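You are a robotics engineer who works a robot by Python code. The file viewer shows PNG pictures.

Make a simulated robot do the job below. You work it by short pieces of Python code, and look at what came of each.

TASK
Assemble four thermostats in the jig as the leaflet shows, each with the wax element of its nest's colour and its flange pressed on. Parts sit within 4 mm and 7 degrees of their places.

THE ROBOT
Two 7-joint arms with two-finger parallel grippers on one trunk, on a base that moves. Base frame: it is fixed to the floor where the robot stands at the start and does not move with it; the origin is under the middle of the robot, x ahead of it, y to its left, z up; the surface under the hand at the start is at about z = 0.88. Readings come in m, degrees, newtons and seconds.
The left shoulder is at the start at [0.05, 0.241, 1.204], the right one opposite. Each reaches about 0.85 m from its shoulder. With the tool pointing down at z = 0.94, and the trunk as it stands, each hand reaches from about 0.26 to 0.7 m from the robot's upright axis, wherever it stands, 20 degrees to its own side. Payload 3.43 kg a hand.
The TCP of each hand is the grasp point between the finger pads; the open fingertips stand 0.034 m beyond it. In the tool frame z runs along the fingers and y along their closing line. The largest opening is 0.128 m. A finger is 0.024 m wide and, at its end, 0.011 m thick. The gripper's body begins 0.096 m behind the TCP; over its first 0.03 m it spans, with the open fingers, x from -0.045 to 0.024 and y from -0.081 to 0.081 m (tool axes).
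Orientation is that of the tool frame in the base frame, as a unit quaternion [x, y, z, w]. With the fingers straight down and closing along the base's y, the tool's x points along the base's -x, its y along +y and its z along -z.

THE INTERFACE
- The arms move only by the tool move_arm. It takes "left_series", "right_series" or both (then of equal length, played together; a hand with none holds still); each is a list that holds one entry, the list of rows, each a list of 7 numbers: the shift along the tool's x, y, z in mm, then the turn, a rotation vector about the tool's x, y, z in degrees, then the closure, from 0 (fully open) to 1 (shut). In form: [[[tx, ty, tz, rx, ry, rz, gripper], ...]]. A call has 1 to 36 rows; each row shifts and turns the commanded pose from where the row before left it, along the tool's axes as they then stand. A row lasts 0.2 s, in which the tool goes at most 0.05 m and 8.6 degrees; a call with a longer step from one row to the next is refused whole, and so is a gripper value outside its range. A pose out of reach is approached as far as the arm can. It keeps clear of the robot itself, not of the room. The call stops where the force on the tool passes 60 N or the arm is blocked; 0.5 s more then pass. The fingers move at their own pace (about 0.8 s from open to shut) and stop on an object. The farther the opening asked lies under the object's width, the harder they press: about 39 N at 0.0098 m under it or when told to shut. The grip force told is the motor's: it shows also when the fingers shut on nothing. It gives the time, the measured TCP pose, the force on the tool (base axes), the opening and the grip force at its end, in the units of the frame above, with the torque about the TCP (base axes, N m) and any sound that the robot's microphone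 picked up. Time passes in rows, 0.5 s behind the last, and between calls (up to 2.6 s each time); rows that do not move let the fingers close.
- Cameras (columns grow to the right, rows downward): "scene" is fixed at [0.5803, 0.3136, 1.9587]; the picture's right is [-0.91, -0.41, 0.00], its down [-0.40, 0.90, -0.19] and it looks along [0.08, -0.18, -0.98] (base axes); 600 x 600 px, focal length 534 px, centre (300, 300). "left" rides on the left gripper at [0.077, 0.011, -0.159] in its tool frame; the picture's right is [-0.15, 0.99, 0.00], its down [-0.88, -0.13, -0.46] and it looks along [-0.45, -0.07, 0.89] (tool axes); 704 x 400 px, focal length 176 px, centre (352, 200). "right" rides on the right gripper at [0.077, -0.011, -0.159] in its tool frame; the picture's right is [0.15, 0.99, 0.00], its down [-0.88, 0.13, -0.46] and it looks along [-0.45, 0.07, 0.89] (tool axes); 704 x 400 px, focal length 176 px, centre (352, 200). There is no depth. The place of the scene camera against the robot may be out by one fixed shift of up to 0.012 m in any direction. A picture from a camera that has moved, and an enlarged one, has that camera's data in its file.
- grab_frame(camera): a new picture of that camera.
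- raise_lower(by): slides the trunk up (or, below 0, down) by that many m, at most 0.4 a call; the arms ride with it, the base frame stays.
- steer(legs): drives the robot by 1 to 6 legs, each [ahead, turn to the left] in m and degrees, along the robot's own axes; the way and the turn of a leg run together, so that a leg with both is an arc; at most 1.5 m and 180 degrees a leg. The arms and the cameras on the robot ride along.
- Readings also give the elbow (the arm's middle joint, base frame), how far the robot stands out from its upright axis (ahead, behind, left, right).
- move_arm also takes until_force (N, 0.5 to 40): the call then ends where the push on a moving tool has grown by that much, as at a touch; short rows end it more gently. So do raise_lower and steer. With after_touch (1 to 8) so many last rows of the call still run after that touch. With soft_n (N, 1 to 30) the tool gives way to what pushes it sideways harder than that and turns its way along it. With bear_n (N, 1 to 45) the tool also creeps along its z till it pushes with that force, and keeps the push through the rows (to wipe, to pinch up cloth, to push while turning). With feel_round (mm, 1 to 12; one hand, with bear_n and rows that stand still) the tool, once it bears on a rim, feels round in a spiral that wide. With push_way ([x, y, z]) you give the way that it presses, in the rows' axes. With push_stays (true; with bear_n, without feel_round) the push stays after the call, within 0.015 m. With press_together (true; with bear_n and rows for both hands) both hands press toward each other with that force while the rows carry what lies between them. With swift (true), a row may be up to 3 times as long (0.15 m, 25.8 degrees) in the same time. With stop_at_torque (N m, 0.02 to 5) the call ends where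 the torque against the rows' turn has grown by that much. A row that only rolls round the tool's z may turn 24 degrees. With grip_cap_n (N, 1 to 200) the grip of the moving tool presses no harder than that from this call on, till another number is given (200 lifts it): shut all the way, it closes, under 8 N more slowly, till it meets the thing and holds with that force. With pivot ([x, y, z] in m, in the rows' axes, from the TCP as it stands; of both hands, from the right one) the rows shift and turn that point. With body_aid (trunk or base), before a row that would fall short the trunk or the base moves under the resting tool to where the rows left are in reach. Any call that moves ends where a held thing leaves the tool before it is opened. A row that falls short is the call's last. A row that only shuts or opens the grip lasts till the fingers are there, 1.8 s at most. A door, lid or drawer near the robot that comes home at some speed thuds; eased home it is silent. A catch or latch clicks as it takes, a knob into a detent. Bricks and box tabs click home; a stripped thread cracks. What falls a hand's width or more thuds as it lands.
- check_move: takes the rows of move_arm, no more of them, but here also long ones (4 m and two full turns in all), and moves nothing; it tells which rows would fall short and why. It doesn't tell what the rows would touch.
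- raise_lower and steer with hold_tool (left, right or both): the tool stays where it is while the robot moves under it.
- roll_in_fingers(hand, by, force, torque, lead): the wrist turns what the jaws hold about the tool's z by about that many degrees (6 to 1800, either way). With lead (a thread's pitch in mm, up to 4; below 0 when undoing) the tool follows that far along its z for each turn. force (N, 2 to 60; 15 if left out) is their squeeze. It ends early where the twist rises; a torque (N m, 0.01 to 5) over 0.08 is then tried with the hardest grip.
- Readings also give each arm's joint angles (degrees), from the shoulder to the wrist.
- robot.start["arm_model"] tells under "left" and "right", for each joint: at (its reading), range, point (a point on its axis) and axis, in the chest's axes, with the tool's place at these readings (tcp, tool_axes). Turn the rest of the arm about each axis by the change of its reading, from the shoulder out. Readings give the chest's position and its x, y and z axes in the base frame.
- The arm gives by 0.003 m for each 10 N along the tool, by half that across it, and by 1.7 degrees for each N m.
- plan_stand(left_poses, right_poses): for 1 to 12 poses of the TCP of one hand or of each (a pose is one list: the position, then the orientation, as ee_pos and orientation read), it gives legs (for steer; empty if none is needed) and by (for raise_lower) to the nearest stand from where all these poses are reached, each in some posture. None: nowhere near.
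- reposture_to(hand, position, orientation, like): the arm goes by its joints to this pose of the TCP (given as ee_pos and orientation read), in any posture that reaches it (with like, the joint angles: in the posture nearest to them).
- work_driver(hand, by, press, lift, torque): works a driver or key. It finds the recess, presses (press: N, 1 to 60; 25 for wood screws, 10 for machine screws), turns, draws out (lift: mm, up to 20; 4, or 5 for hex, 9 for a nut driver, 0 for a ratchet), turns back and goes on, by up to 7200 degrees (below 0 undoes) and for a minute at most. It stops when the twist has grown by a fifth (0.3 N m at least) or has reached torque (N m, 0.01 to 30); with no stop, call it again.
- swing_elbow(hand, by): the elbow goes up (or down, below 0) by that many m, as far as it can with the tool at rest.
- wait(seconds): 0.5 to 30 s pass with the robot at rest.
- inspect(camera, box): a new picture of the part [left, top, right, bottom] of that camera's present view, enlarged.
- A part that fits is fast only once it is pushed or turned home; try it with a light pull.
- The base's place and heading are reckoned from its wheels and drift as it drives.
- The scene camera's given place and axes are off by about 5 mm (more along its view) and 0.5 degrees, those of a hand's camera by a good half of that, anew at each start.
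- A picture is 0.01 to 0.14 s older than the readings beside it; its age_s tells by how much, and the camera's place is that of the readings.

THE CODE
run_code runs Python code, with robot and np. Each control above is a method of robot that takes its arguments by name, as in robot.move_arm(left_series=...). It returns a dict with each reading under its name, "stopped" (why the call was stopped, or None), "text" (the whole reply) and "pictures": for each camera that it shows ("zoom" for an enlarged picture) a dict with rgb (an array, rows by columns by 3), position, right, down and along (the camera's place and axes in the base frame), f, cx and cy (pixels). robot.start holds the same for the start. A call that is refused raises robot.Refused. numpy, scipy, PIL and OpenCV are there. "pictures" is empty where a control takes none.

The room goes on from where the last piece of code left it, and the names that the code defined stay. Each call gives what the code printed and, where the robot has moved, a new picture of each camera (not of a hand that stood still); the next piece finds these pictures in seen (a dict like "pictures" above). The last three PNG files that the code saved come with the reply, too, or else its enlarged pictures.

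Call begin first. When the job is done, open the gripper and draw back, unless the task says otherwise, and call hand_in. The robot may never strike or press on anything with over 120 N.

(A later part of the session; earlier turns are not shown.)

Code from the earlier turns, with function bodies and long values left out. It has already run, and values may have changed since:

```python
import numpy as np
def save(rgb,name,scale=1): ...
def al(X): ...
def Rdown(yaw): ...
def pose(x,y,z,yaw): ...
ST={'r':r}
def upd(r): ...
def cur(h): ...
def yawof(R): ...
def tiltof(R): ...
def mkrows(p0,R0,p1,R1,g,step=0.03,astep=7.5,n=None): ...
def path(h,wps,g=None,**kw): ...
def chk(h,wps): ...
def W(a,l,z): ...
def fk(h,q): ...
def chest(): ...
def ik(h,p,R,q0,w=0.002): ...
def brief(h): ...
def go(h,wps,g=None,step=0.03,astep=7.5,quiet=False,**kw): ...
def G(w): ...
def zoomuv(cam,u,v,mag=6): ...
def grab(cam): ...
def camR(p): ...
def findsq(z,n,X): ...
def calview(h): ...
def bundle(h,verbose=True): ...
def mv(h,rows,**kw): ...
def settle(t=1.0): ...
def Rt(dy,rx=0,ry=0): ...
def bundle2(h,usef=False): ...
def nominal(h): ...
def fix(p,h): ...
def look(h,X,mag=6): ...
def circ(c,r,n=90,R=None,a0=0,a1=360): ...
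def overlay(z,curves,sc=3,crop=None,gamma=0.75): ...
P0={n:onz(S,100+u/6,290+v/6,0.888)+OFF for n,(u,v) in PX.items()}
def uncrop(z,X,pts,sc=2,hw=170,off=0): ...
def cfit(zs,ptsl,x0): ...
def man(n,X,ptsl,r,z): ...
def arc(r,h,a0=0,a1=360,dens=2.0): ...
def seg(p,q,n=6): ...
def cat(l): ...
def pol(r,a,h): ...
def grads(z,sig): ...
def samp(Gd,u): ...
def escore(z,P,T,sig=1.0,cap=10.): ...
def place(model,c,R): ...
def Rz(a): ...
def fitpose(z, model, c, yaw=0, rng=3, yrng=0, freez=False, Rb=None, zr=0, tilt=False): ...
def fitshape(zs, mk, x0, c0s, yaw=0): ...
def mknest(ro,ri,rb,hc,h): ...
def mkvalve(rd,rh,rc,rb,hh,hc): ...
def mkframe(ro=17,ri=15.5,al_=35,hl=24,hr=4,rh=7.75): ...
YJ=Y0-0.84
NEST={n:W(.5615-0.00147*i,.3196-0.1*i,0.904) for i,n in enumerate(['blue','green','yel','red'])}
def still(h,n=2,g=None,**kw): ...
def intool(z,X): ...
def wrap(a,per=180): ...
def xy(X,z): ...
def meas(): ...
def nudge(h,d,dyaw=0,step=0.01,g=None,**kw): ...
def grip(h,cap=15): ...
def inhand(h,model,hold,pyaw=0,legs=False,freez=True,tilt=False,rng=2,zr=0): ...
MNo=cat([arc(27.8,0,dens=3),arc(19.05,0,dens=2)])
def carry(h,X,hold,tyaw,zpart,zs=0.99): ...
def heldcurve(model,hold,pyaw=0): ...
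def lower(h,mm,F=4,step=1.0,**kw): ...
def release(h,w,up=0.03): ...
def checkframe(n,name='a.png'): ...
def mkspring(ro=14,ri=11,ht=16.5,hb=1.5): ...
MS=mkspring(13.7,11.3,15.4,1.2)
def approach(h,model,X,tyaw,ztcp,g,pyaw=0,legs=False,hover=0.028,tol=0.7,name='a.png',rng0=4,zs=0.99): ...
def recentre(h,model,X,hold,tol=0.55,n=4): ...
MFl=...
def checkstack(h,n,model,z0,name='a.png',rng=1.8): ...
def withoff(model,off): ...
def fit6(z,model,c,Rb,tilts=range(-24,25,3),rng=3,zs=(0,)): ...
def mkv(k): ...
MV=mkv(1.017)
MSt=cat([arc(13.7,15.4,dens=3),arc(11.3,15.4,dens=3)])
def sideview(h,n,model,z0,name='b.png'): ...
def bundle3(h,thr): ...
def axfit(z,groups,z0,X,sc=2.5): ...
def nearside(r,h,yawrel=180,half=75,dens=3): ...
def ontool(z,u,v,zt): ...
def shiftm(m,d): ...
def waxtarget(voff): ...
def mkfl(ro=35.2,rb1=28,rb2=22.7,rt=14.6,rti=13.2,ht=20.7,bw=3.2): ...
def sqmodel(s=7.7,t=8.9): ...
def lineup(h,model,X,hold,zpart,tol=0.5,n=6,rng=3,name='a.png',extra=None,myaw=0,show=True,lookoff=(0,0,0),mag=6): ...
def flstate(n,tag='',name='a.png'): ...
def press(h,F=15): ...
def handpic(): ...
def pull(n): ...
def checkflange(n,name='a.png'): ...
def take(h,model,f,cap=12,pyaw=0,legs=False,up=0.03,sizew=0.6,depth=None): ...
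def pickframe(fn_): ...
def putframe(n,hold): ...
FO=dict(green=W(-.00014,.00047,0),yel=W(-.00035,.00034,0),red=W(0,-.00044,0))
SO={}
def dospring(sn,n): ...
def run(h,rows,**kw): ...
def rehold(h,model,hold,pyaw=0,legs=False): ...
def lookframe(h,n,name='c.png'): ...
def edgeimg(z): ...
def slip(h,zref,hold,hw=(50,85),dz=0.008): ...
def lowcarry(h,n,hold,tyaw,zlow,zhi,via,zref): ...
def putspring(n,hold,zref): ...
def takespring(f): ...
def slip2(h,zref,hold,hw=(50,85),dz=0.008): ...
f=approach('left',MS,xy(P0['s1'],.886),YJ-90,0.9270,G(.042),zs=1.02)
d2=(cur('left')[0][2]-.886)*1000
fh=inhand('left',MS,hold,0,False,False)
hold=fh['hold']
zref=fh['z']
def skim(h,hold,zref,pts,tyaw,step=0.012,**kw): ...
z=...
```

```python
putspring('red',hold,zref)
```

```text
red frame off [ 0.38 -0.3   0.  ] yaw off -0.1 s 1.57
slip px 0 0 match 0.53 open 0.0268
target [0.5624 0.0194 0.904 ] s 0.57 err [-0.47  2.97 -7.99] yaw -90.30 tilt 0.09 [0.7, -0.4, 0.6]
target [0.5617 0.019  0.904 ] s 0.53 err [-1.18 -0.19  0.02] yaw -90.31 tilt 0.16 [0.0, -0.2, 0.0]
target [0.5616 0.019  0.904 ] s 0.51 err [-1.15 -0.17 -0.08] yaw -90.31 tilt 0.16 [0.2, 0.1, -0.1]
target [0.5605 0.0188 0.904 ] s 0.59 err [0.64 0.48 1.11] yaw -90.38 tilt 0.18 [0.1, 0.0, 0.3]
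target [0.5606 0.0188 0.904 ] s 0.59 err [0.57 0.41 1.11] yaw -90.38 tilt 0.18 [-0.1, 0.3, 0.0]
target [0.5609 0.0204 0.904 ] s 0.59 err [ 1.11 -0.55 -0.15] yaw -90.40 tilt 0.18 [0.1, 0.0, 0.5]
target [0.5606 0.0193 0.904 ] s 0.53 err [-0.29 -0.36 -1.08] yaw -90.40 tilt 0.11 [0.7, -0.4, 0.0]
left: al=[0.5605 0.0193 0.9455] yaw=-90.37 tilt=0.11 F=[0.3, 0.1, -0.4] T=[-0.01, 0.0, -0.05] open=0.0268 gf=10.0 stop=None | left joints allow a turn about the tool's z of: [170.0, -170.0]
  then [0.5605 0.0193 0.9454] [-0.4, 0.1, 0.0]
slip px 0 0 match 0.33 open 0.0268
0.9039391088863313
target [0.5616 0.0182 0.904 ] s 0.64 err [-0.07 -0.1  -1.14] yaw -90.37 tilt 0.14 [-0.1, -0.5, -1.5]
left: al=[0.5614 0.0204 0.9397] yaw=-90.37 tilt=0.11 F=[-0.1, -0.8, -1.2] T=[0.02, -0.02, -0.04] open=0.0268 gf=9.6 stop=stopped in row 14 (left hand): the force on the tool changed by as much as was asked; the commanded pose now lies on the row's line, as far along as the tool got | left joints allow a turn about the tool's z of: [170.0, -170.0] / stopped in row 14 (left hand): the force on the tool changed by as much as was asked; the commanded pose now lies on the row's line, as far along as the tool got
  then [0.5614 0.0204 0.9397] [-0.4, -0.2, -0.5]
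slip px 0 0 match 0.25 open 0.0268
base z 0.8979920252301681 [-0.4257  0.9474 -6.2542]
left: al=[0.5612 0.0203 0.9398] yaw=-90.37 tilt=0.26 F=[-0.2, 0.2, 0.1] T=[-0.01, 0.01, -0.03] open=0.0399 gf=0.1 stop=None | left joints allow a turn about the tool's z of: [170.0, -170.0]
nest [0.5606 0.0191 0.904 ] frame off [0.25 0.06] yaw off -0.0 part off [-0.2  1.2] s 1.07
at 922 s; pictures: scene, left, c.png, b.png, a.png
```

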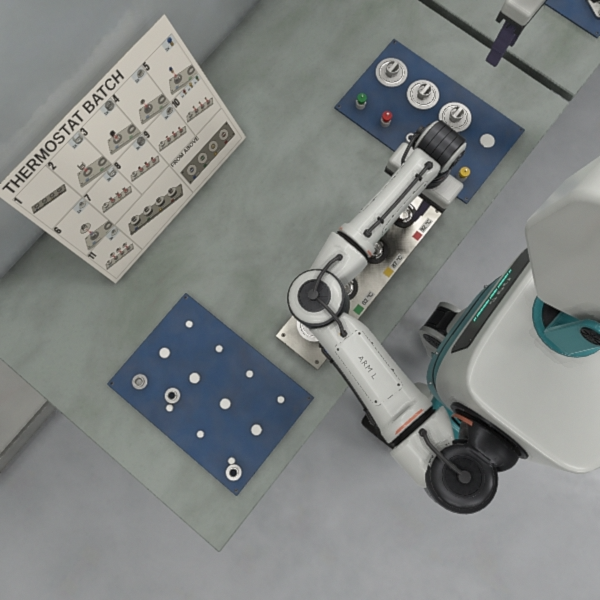

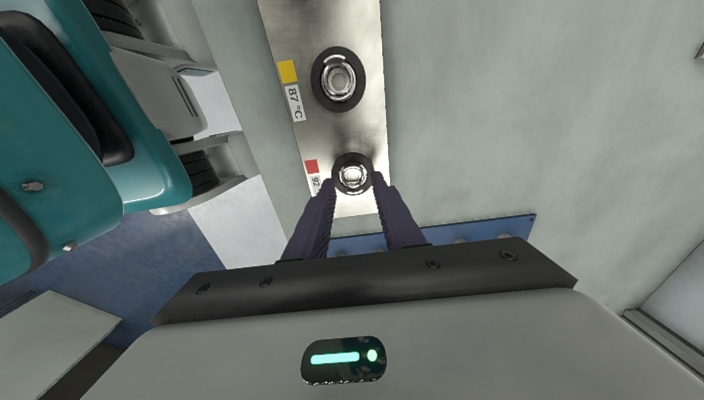

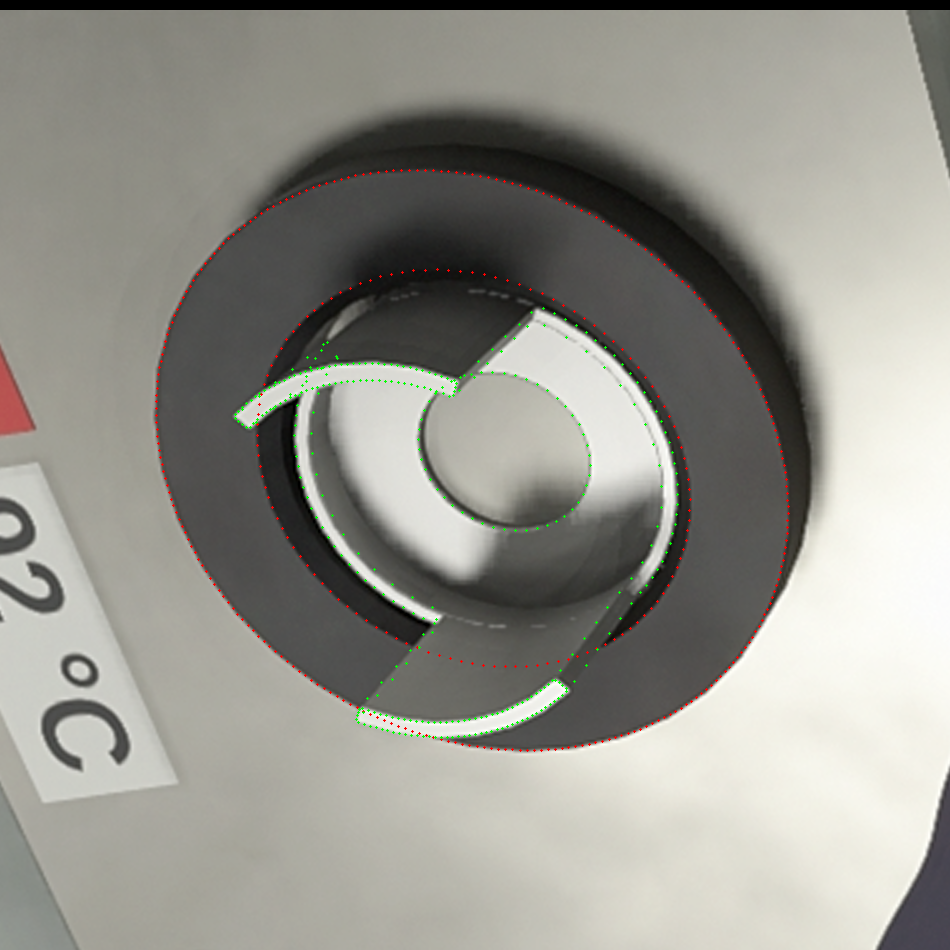

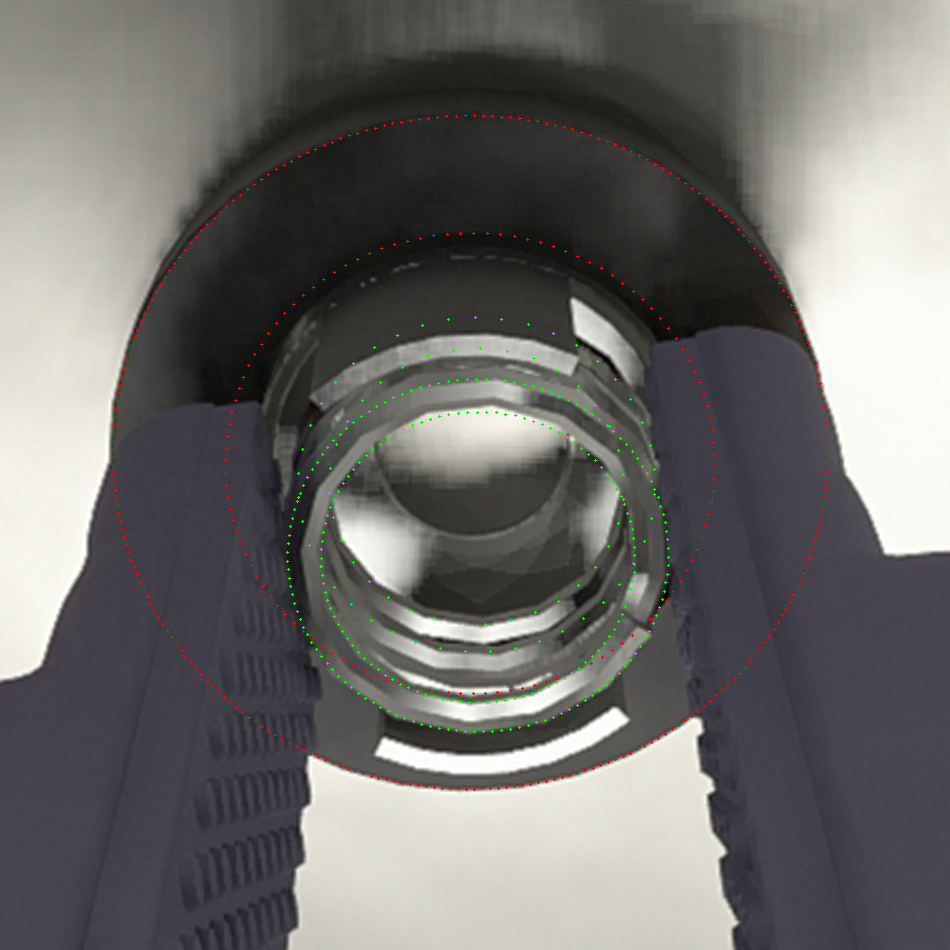

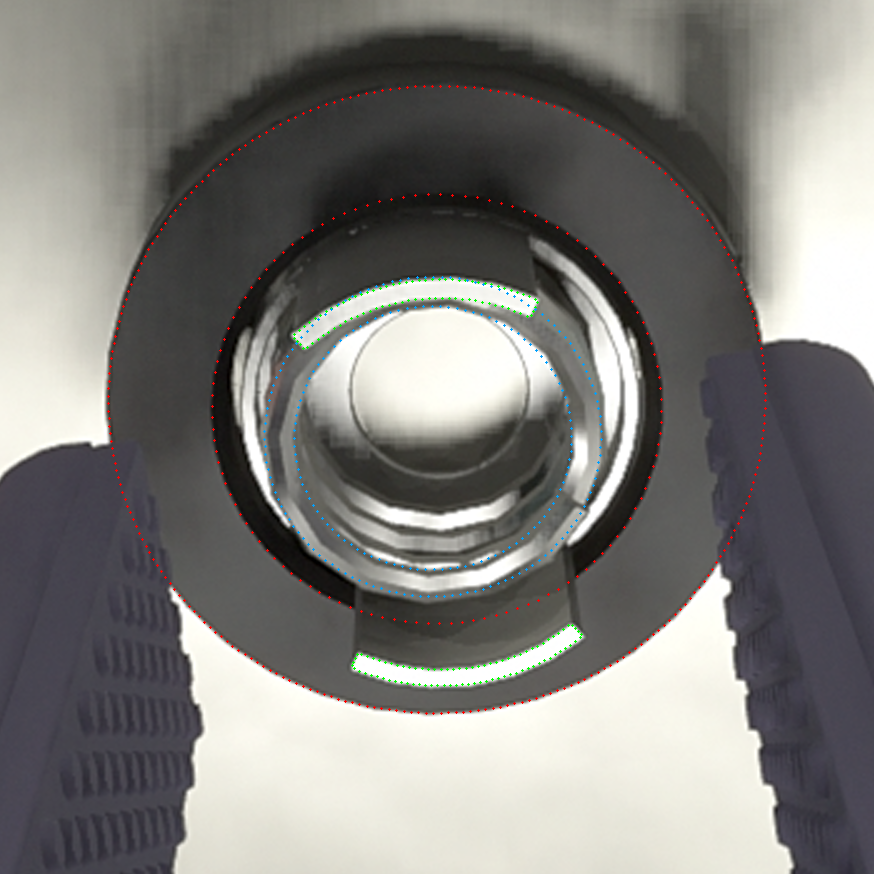

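```python
SO['red']=W(-.0002,.0009,0)
f=approach('left',MV,xy(P0['v2'],.891),YJ-90,0.930,G(.0245),tol=.8,zs=1.02)
print(brief('left'))
```

```text
part [0.6961 0.6022 0.891 ] yaw 14.9 s 1.60 err [ 2.75  0.   -2.06] eyaw -0.0 tilt 0.10
part [0.6954 0.6028 0.891 ] yaw 14.9 s 1.68 err [-0.41 -0.44 -0.05] eyaw 0.2 tilt 0.02
part [0.6982 0.601  0.891 ] yaw 14.9 s 1.38 err [-0.12 -0.88 -1.37] eyaw -0.0 tilt 0.11
part [0.6966 0.6015 0.891 ] yaw 14.9 s 1.38 err [-0.15 -0.79 -0.23] eyaw 0.0 tilt 0.06
part [0.6974 0.6019 0.891 ] yaw 14.9 s 1.41 err [ 0.77 -0.06  0.23] eyaw 0.1 tilt 0.12
left: al=[0.6959 0.6019 0.928 ] yaw=-90.79 tilt=0.00 F=[1.1, -0.4, -0.1] T=[-0.02, -0.01, 0.01] open=0.0245 gf=0.1 stop=None
at 937 s; pictures: scene, left, a.png
```

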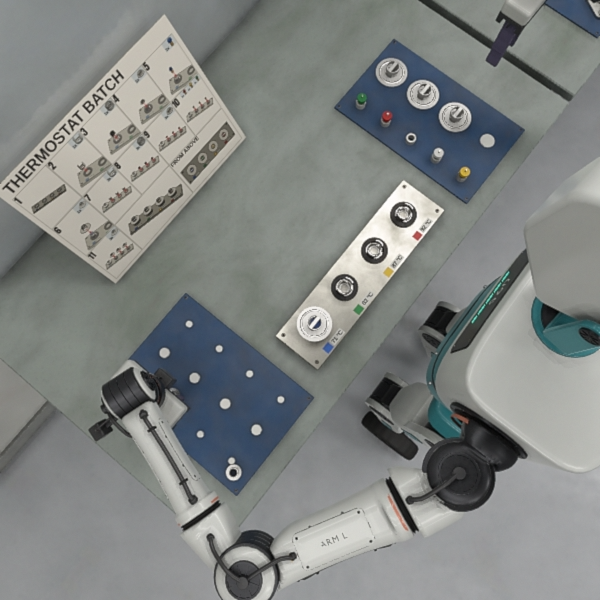

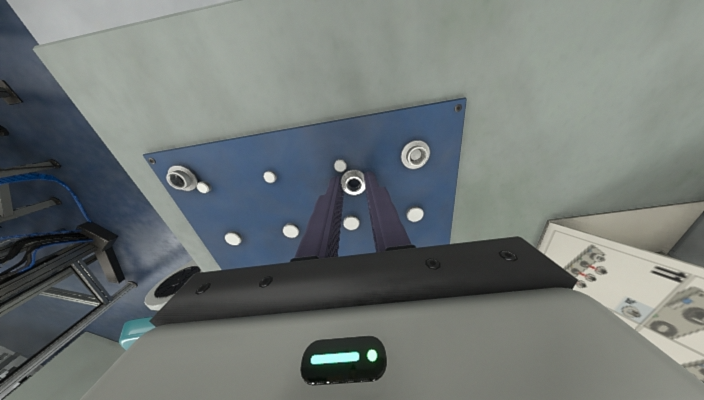

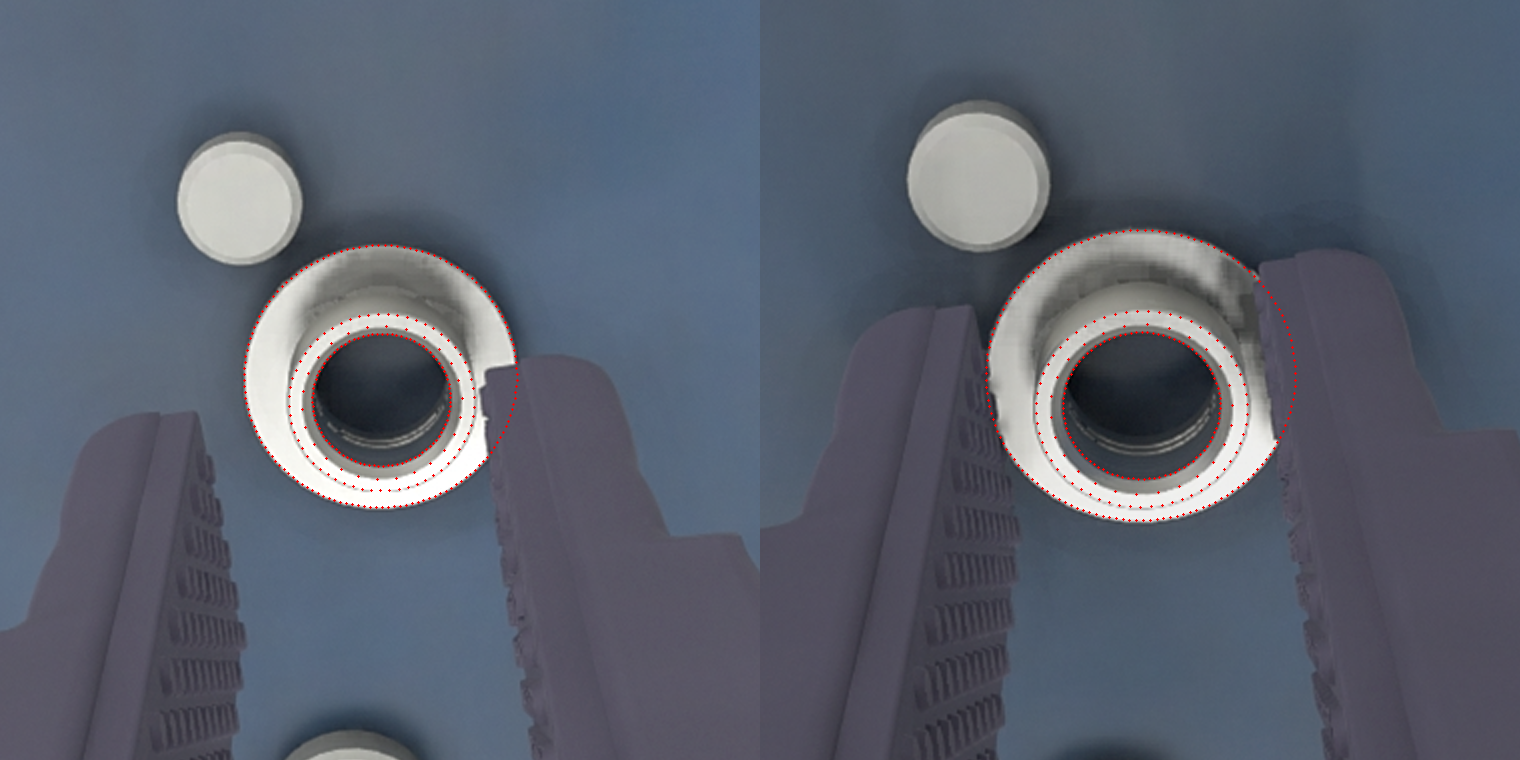

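```python
def takevalve(f,cap=12,up=0.02):
    r=lower('left',8,F=2,step=.6); assert r is not None
    z=look('left',f['c']); f2=fitpose(z,MV,f['c'],rng=2); f2['z']=z; print('pre',intool(z,f2['c']),f2['s'])
    hold=take('left',MV,f2,cap=cap,up=up,depth=34.1)
    fh=inhand('left',MV,hold,0,False,False)
    return fh['hold'],fh['z']
hold,zref=takevalve(f)
```

```text
left: al=[0.6963 0.6019 0.9244] yaw=-90.79 tilt=0.00 F=[-0.7, -0.2, -0.2] T=[-0.03, 0.0, -0.01] open=0.0245 gf=0.0 stop=stopped in row 10 (left hand): the force on the tool changed by as much as was asked; the commanded pose now lies on the row's line, as far along as the tool got | left joints allow a turn about the tool's z of: [100.0, -240.0] / stopped in row 10 (left hand): the force on the tool changed by as much as was asked; the commanded pose now lies on the row's line, as far along as the tool got
  then [0.6963 0.6019 0.9244] [0.0, 0.2, 0.3]
pre [ 1.4271 -0.3959 33.0156] 1.3755430550656933
left: al=[0.6963 0.6019 0.9245] yaw=-91.36 tilt=0.16 F=[0.0, -0.6, 0.1] T=[-0.02, -0.03, 0.0] open=0.019 gf=10.3 stop=None | left joints allow a turn about the tool's z of: [100.0, -240.0]
left: al=[0.6979 0.6012 0.9446] yaw=-91.36 tilt=0.16 F=[-0.8, -0.7, -0.3] T=[0.03, 0.01, -0.01] open=0.019 gf=10.4 stop=None
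in hand [ 1.16 -0.57 33.62] yaw 0.0 tilt [-0.4 -0.4] s 1.05
depth cam 33.02 tcp 33.40 size 33.62
in hand [ 1.02 -0.53 34.1 ] yaw 0.0 tilt [0. 0.] s 1.02
in hand [ 1.02 -0.54 34.1 ] yaw 0.0 tilt [0. 0.] s 1.03
at 945 s; pictures: scene, left, b.png
```

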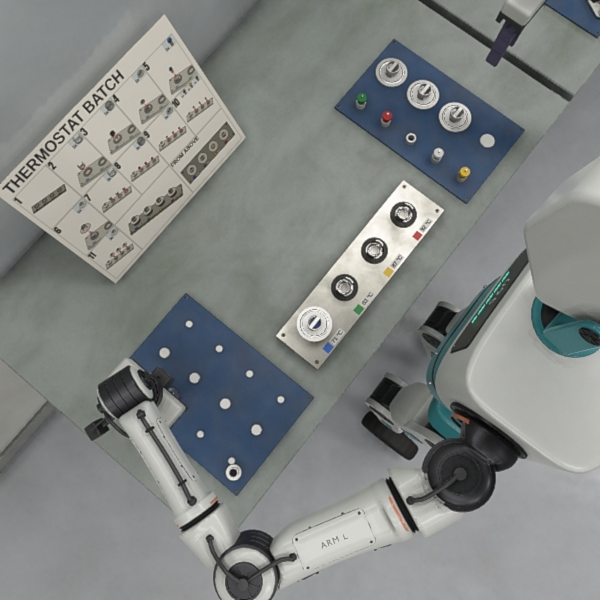

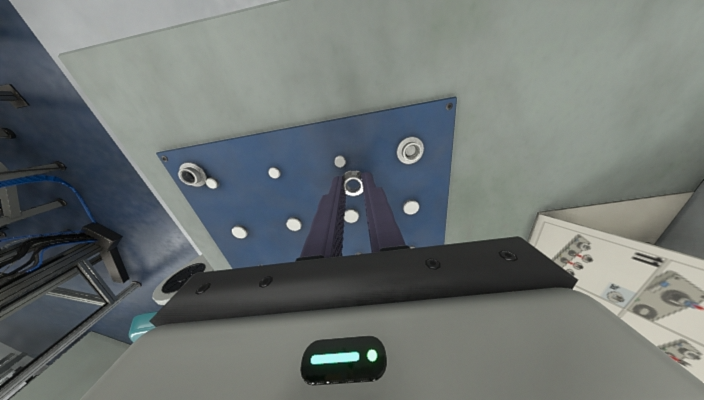

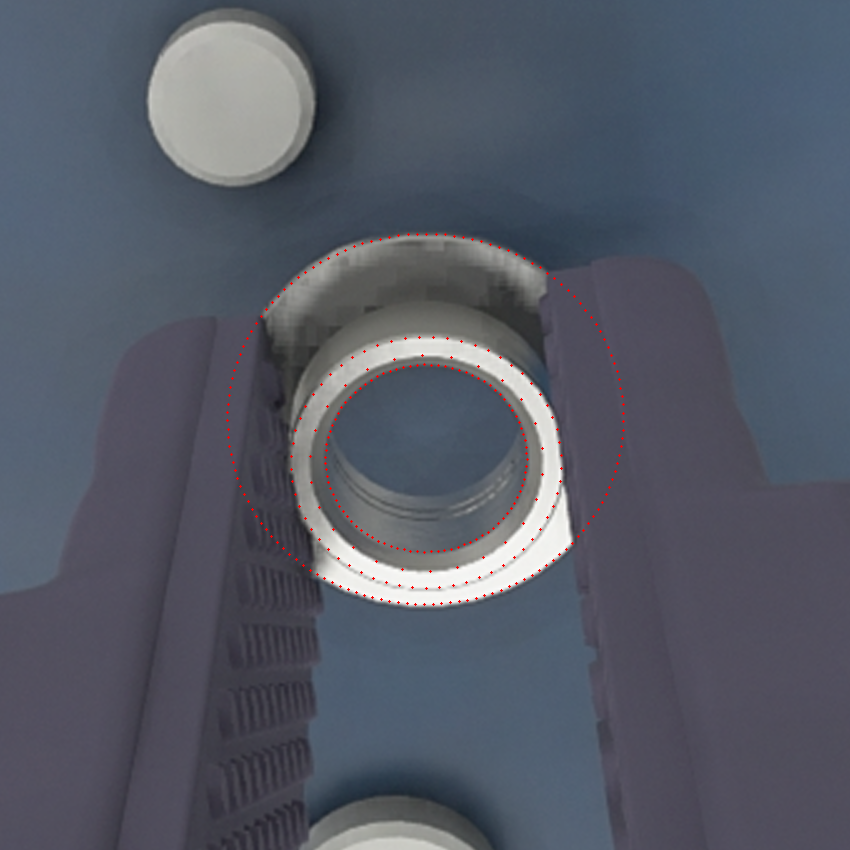

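```python
def skimvalve(n,hold,zref,pts):
    ln=al(NEST[n])[1]
    pts=pts+[(0.66,0.40,0.904),(0.66,0.37,0.893),(0.657,ln,0.893),(0.655,ln,0.937)]
    return skim('left',hold,zref,pts,YJ+.3-90,hw=(45,50),dz=0.006)
def hovervalve(n,hold,zref):
    z=look('left',NEST[n]+[0,0,.005]); fn=fitpose(z,MNo,NEST[n],rng=4); ff=fitpose(z,MFl,xy(fn['c'],0.8978),yaw=YJ+90,yrng=9,rng=1.2); fs=fitpose(z,MSt,xy(fn['c'],.8978)+SO[n],rng=.8)
    print('side: frame',(al(ff['c']-fn['c'])*1000)[:2].round(2),'yaw %.1f'%(ff['yaw']-YJ-90.25),'spring',(al(fs['c']-fn['c'])*1000)[:2].round(2),'stored',(al(FO[n])*1000)[:2].round(2),(al(SO[n])*1000)[:2].round(2))
    save(overlay(z,[fn['P'],ff['P'],fs['P']],2.5,(fn['c'],190)),'c.png')
    fo=FO[n]; d=al(SO[n]-fo); off=fo+W(np.clip(d[0]*.5,-.0004,.0004),np.clip(d[1]*.3,-.00015,.00015),0); print('off',al(off)*1000)
    R1=Rdown(YJ+.3-90)
    go('left',[(xy(NEST[n]+off,0.937)-R1.apply(hold/1000),R1)],quiet=True,step=0.01); settle(0.5)
    d,z=slip2('left',zref,hold,hw=(45,50),dz=.006); assert np.abs(d).max()<1.2
    fn=lineup('left',withoff(MNo,off),NEST[n]+off,hold,0.9275,tol=.35,n=9,extra=heldcurve(MV,hold),name='b.png')
    return off,fn
skimvalve('green',hold,zref,[(0.68,0.55,0.904)])
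off,fn=hovervalve('green',hold,zref)
```

```text
slip px -0.05 -0.01 match 0.84 open 0.019 gf 10.4 [0.6808 0.5485 0.9383]
slip px -0.03 -0.06 match 0.92 open 0.019 gf 10.6 [0.6595 0.4002 0.9369]
slip px -0.05 0.03 match 0.90 open 0.019 gf 11.3 [0.6604 0.3699 0.927 ]
slip px -0.06 0.05 match 0.90 open 0.019 gf 10.5 [0.6571 0.2186 0.93  ]
slip px -0.01 -0.04 match 0.94 open 0.019 gf 10.1 [0.6547 0.217  0.969 ]
side: frame [0.25 0.59] yaw 0.2 spring [-0.83  1.09] stored [0.   0.63] [-0.9  0.9]
off [-0.3996  0.7143  0.    ]
slip px 0.01 0.17 match 0.60 open 0.019 gf 11.1 [0.5619 0.2181 0.9705]
target [0.562  0.2212 0.904 ] s 0.60 err [-1.06  1.8  -9.04] yaw -90.46 tilt 0.26 [-0.8, 0.4, 0.0]
target [0.561 0.22  0.904] s 0.70 err [-1.18 -0.78 -1.31] yaw -90.52 tilt 0.20 [-0.2, -0.1, 1.3]
target [0.5622 0.2202 0.904 ] s 0.62 err [-0.4  -0.39 -1.96] yaw -90.56 tilt 0.23 [0.2, -0.7, 0.0]
target [0.5622 0.2211 0.904 ] s 0.69 err [-0.43 -0.37 -0.6 ] yaw -90.48 tilt 0.21 [-0.3, -0.3, -0.8]
target [0.5623 0.2204 0.904 ] s 0.75 err [0.38 0.56 0.15] yaw -90.46 tilt 0.21 [-0.8, -0.1, 0.6]
target [0.5623 0.2199 0.904 ] s 0.67 err [-0.36 -0.36 -0.43] yaw -90.44 tilt 0.30 [-0.3, -0.7, -1.0]
target [0.5614 0.2208 0.904 ] s 0.72 err [-0.37  0.14  2.01] yaw -90.47 tilt 0.19 [0.2, 0.8, 0.2]
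target [0.5624 0.2206 0.904 ] s 0.68 err [-0.03 -0.27 -0.87] yaw -90.47 tilt 0.21 [0.4, -0.2, 0.4]
at 973 s; pictures: scene, left, c.png, b.png
```

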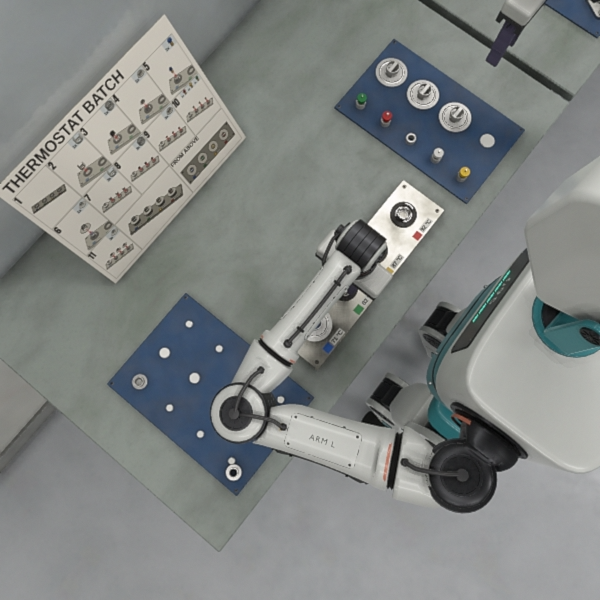

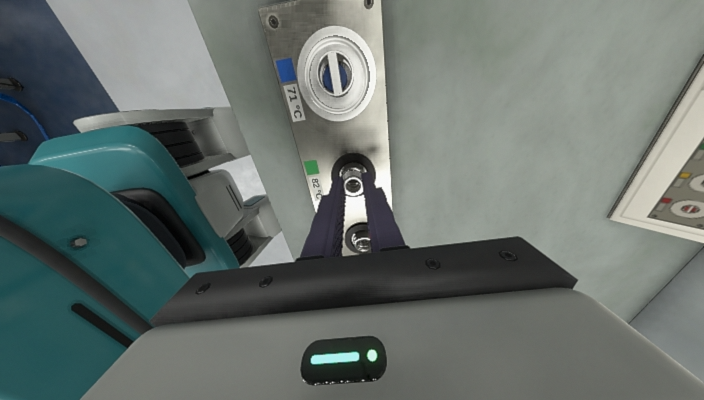

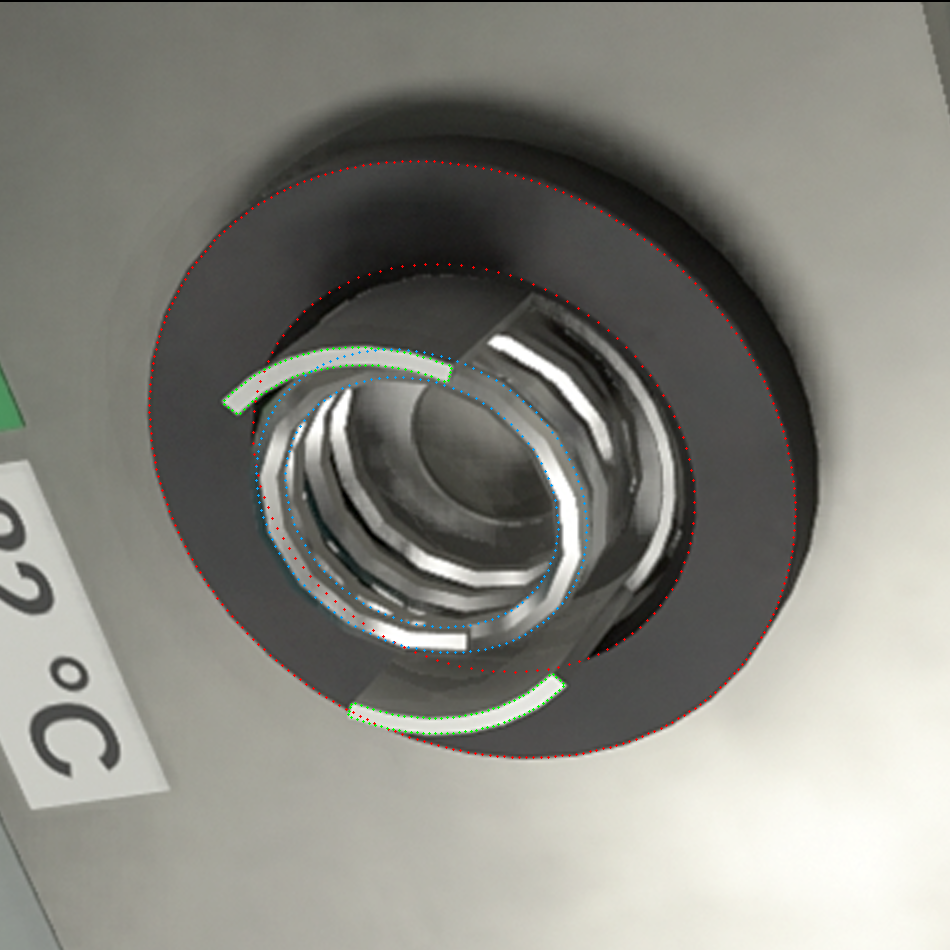

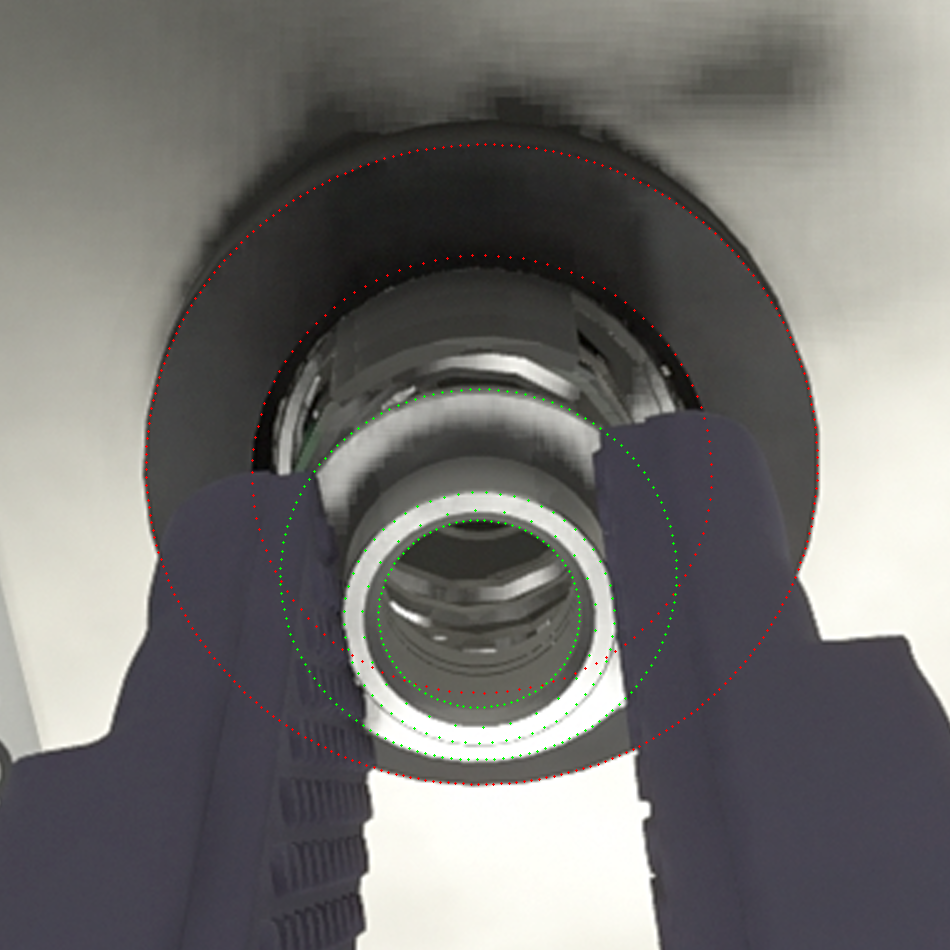

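```python
def relcheck(h,M,X,hold,myaw=0):
    z=look(h,X); f=fitpose(z,M,X,yaw=myaw,rng=1.5,freez=True); Pp=z['toolp']+z['toolR'].apply(hold/1000)
    print('free-depth: ring z %.4f'%f['c'][2],'rel',(al(f['c']-Pp)*1000).round(2),'cam toolz %.4f'%z['toolp'][2],'read %.4f'%cur(h)[0][2]); return f,z
f,z=relcheck('left',withoff(MNo,off),fn['c'],hold)
```

```text
free-depth: ring z 0.9050 rel [ -0.05   0.1  -23.33] cam toolz 0.9625 read 0.9620
at 973 s; pictures: 2034_zoom.png
```

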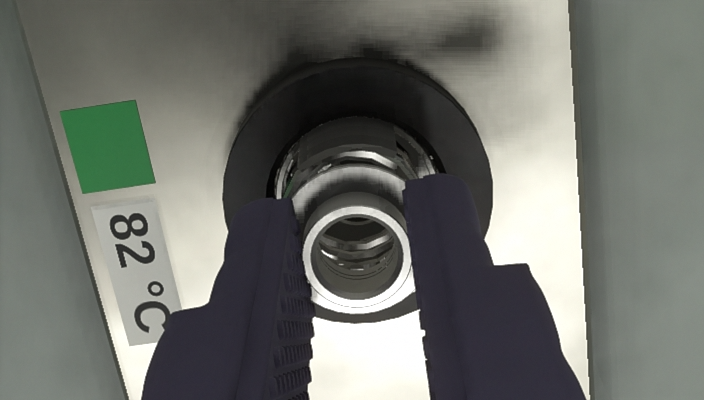

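```python
r=lower('left',13.5,F=2,step=.6)
d,z=slip2('left',zref,hold,hw=(45,50),dz=.006)
f,z=relcheck('left',withoff(MNo,off),fn['c'],hold)
save(overlay(z,[f['P']]+heldcurve(MV,hold)(z),2.5,(fn['c'],190)),'b.png')
```

```text
left: al=[0.5608 0.2202 0.9509] yaw=-90.47 tilt=0.23 F=[-0.1, 0.1, 0.5] T=[0.02, 0.02, 0.02] open=0.0188 gf=11.2 stop=stopped in row 22 (left hand): the force on the tool changed by as much as was asked; the commanded pose now lies on the row's line, as far along as the tool got | left joints allow a turn about the tool's z of: [170.0, -170.0] / stopped in row 22 (left hand): the force on the tool changed by as much as was asked; the commanded pose now lies on the row's line, as far along as the tool got
  then [0.5609 0.2201 0.9509] [0.4, 0.6, -0.9]
slip px -0.06 0.14 match 0.80 open 0.0188 gf 10.9 [0.5609 0.2201 0.9509]
free-depth: ring z 0.9034 rel [  0.72  -0.48 -11.83] cam toolz 0.9494 read 0.9509
at 979 s; pictures: scene, left, b.png
```

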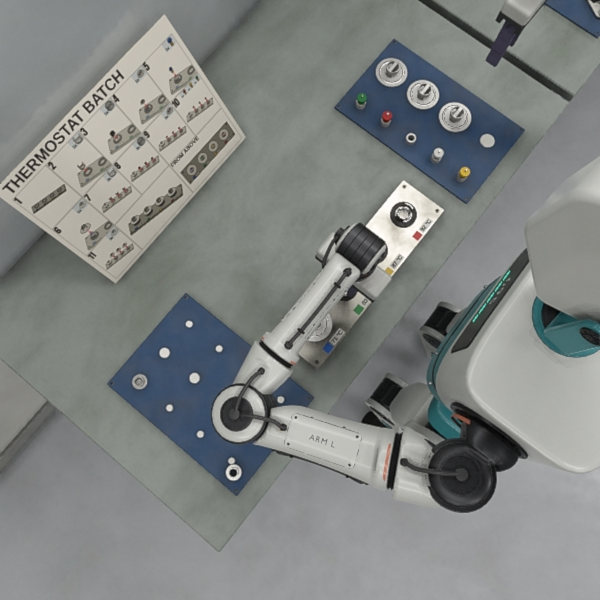

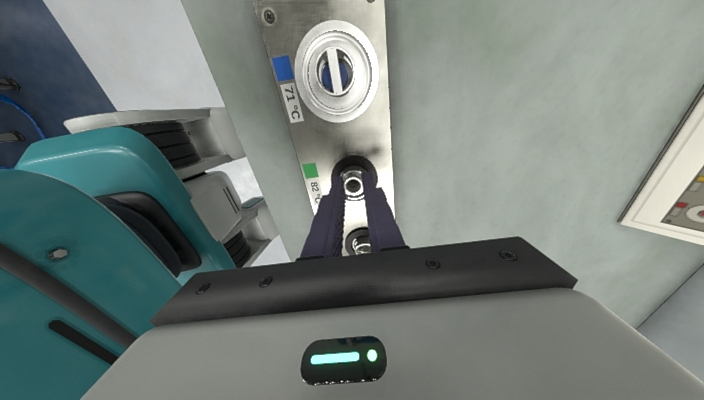

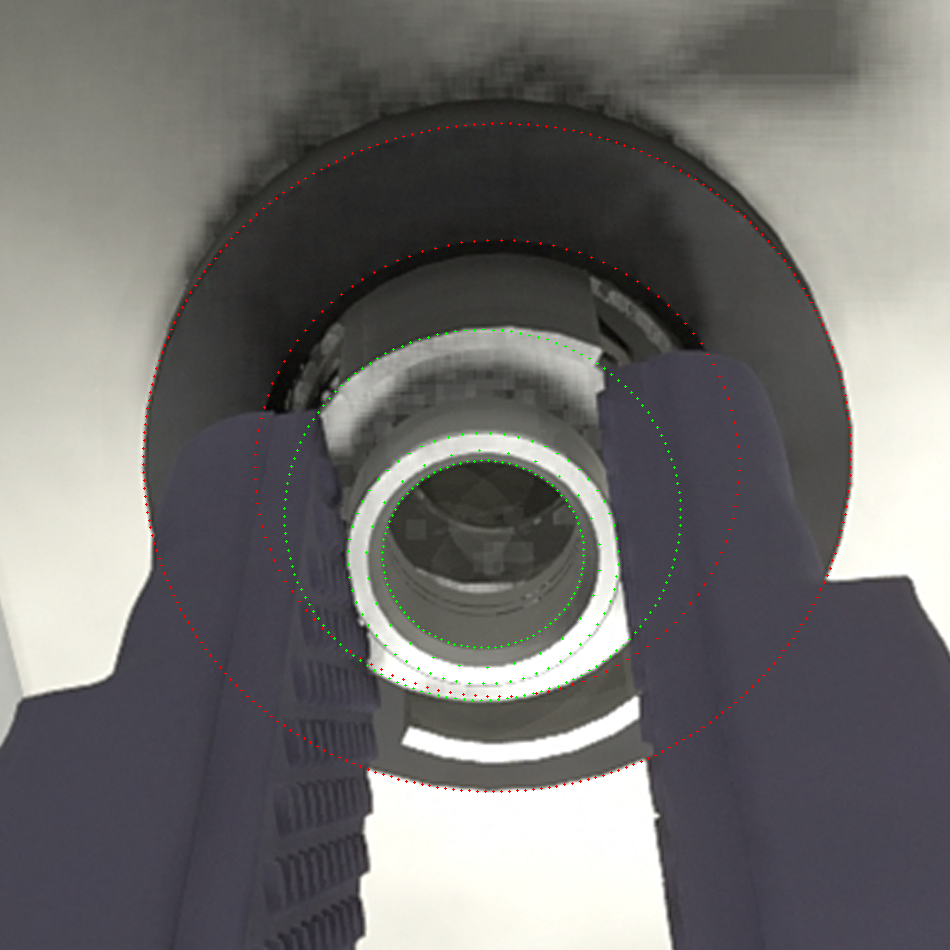

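```python
VO={}
def finishvalve(n):
    release('left',.034,up=.026)
    VO[n],FO[n]=checkstack('left',n,MV,.9165)
    for k in (VO,FO): k[n][2]=0
    z=look('left',NEST[n]+[0,0,.01]); fn=fitpose(z,MNo,NEST[n],rng=4,freez=True); fp=fitpose(z,MV,fn['c']+VO[n]+[0,0,.0125],rng=.6,freez=True,tilt=True)
    print('free depth: valve rel ring',(al(fp['c']-fn['c'])*1000).round(2),'tilt',fp['tilt'].round(1))
finishvalve('green')
```

```text
left: al=[0.5609 0.2201 0.9509] yaw=-90.47 tilt=0.23 F=[-0.1, 0.8, 0.9] T=[0.03, -0.03, 0.01] open=0.0341 gf=0.1 stop=None | left joints allow a turn about the tool's z of: [170.0, -170.0]
nest [0.5627 0.2191 0.904 ] frame off [-0.14  0.6 ] yaw off 0.1 part off [-1.21  1.24] s 1.46
free depth: valve rel ring [-1.24  1.39 12.59] tilt [-0.3  0.6]
at 983 s; pictures: scene, left, a.png
```

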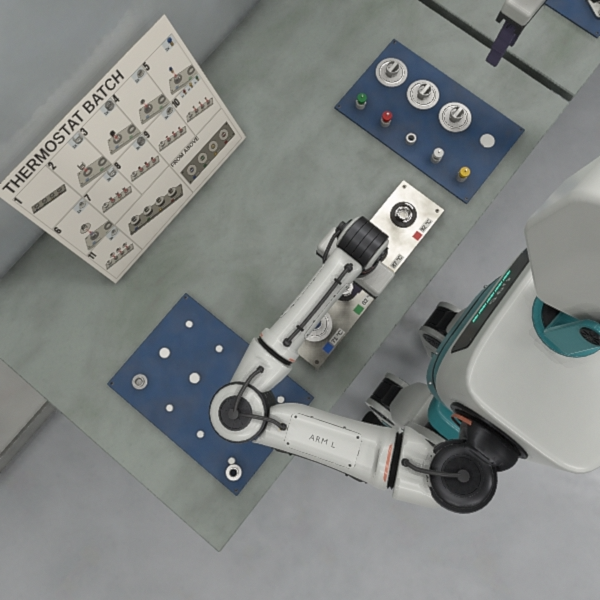

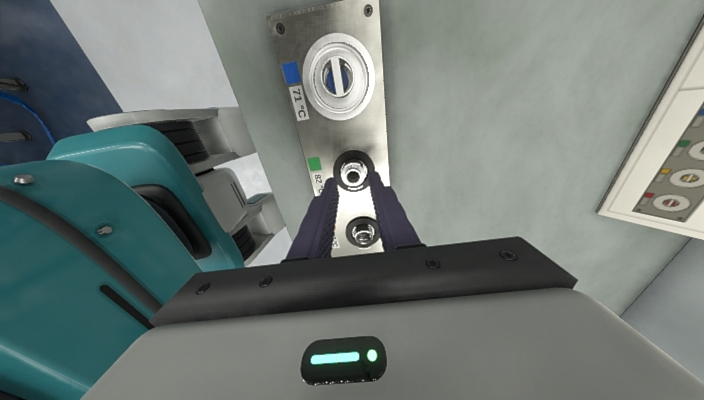

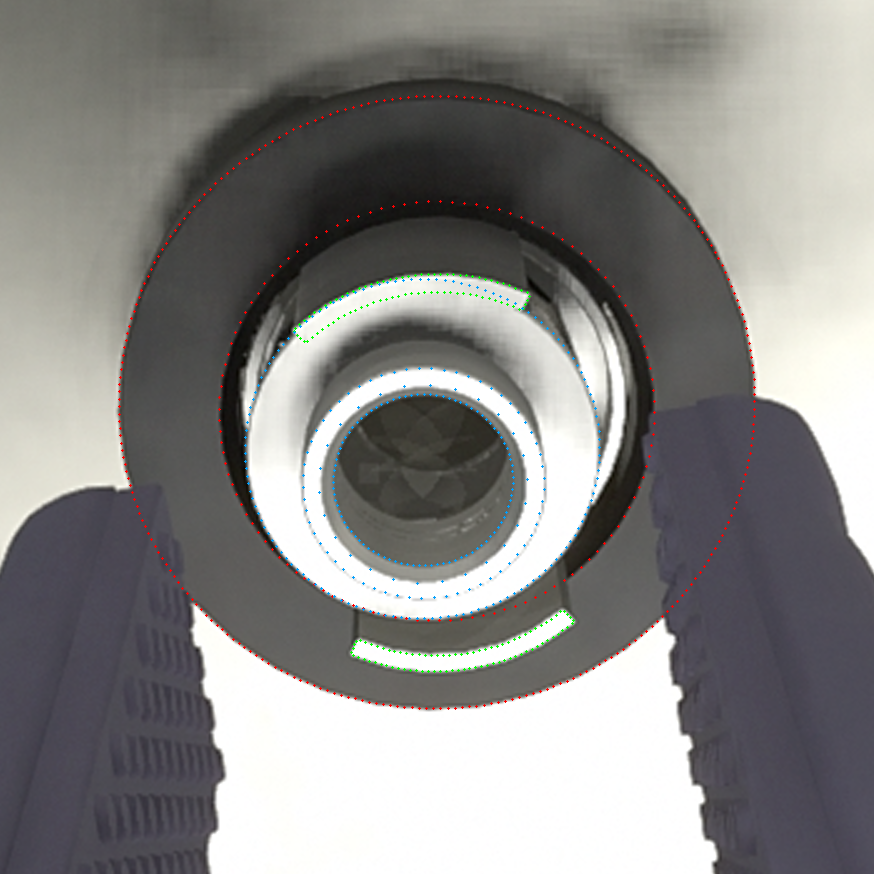

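```python
for nm in "MF MV MW MWb MFL".split():
    P=globals()[nm][0]; rz=np.round(np.c_[np.hypot(P[:,0],P[:,1]),P[:,2]]*1000,1); u,c=np.unique(rz,axis=0,return_counts=True)
    print(nm,[(tuple(a.tolist()),int(b)) for a,b in zip(u,c) if b>8])
f=approach('left',MV,xy(P0['v4'],.891),YJ-90,0.930,G(.0245),tol=.8,zs=1.02)
print(brief('left'))
```

```text
MF [((7.8, 0.0), 42), ((15.6, 4.4), 30), ((15.6, 23.8), 71), ((17.0, 4.4), 66), ((17.0, 23.8), 80)]
MV [((7.3, 6.8), 91), ((8.4, 7.8), 26), ((9.7, 7.8), 61), ((14.7, 0.0), 138)]
MW [((2.0, 8.2), 50), ((10.0, -8.1), 36), ((10.0, 0.0), 154)]
MWb [((2.0, 8.2), 50), ((6.7, -30.0), 42), ((10.0, -8.1), 36), ((10.0, 0.0), 154)]
MFL [((13.2, 20.6), 71), ((13.3, 20.6), 33), ((14.6, 20.6), 137), ((23.5, 0.0), 73), ((29.0, 0.0), 91), ((34.9, 0.0), 9), ((35.0, 0.0), 155)]
part [0.5098 0.6395 0.891 ] yaw 14.9 s 1.50 err [ 1.95 -0.29 -1.71] eyaw 0.0 tilt 0.27
part [0.5086 0.6395 0.891 ] yaw 14.9 s 1.53 err [-0.26 -0.62 -0.56] eyaw 0.1 tilt 0.28
part [0.5093 0.6392 0.891 ] yaw 14.9 s 1.46 err [ 0.67 -0.83 -0.92] eyaw 0.1 tilt 0.23
part [0.5079 0.6399 0.891 ] yaw 14.9 s 1.42 err [0.07 0.21 0.73] eyaw 0.0 tilt 0.26
left: al=[0.5093 0.6396 0.9292] yaw=-90.95 tilt=0.36 F=[-0.8, 0.6, 0.3] T=[0.02, 0.0, 0.02] open=0.0251 gf=0.1 stop=None
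at 995 s; pictures: scene, left, a.png
```

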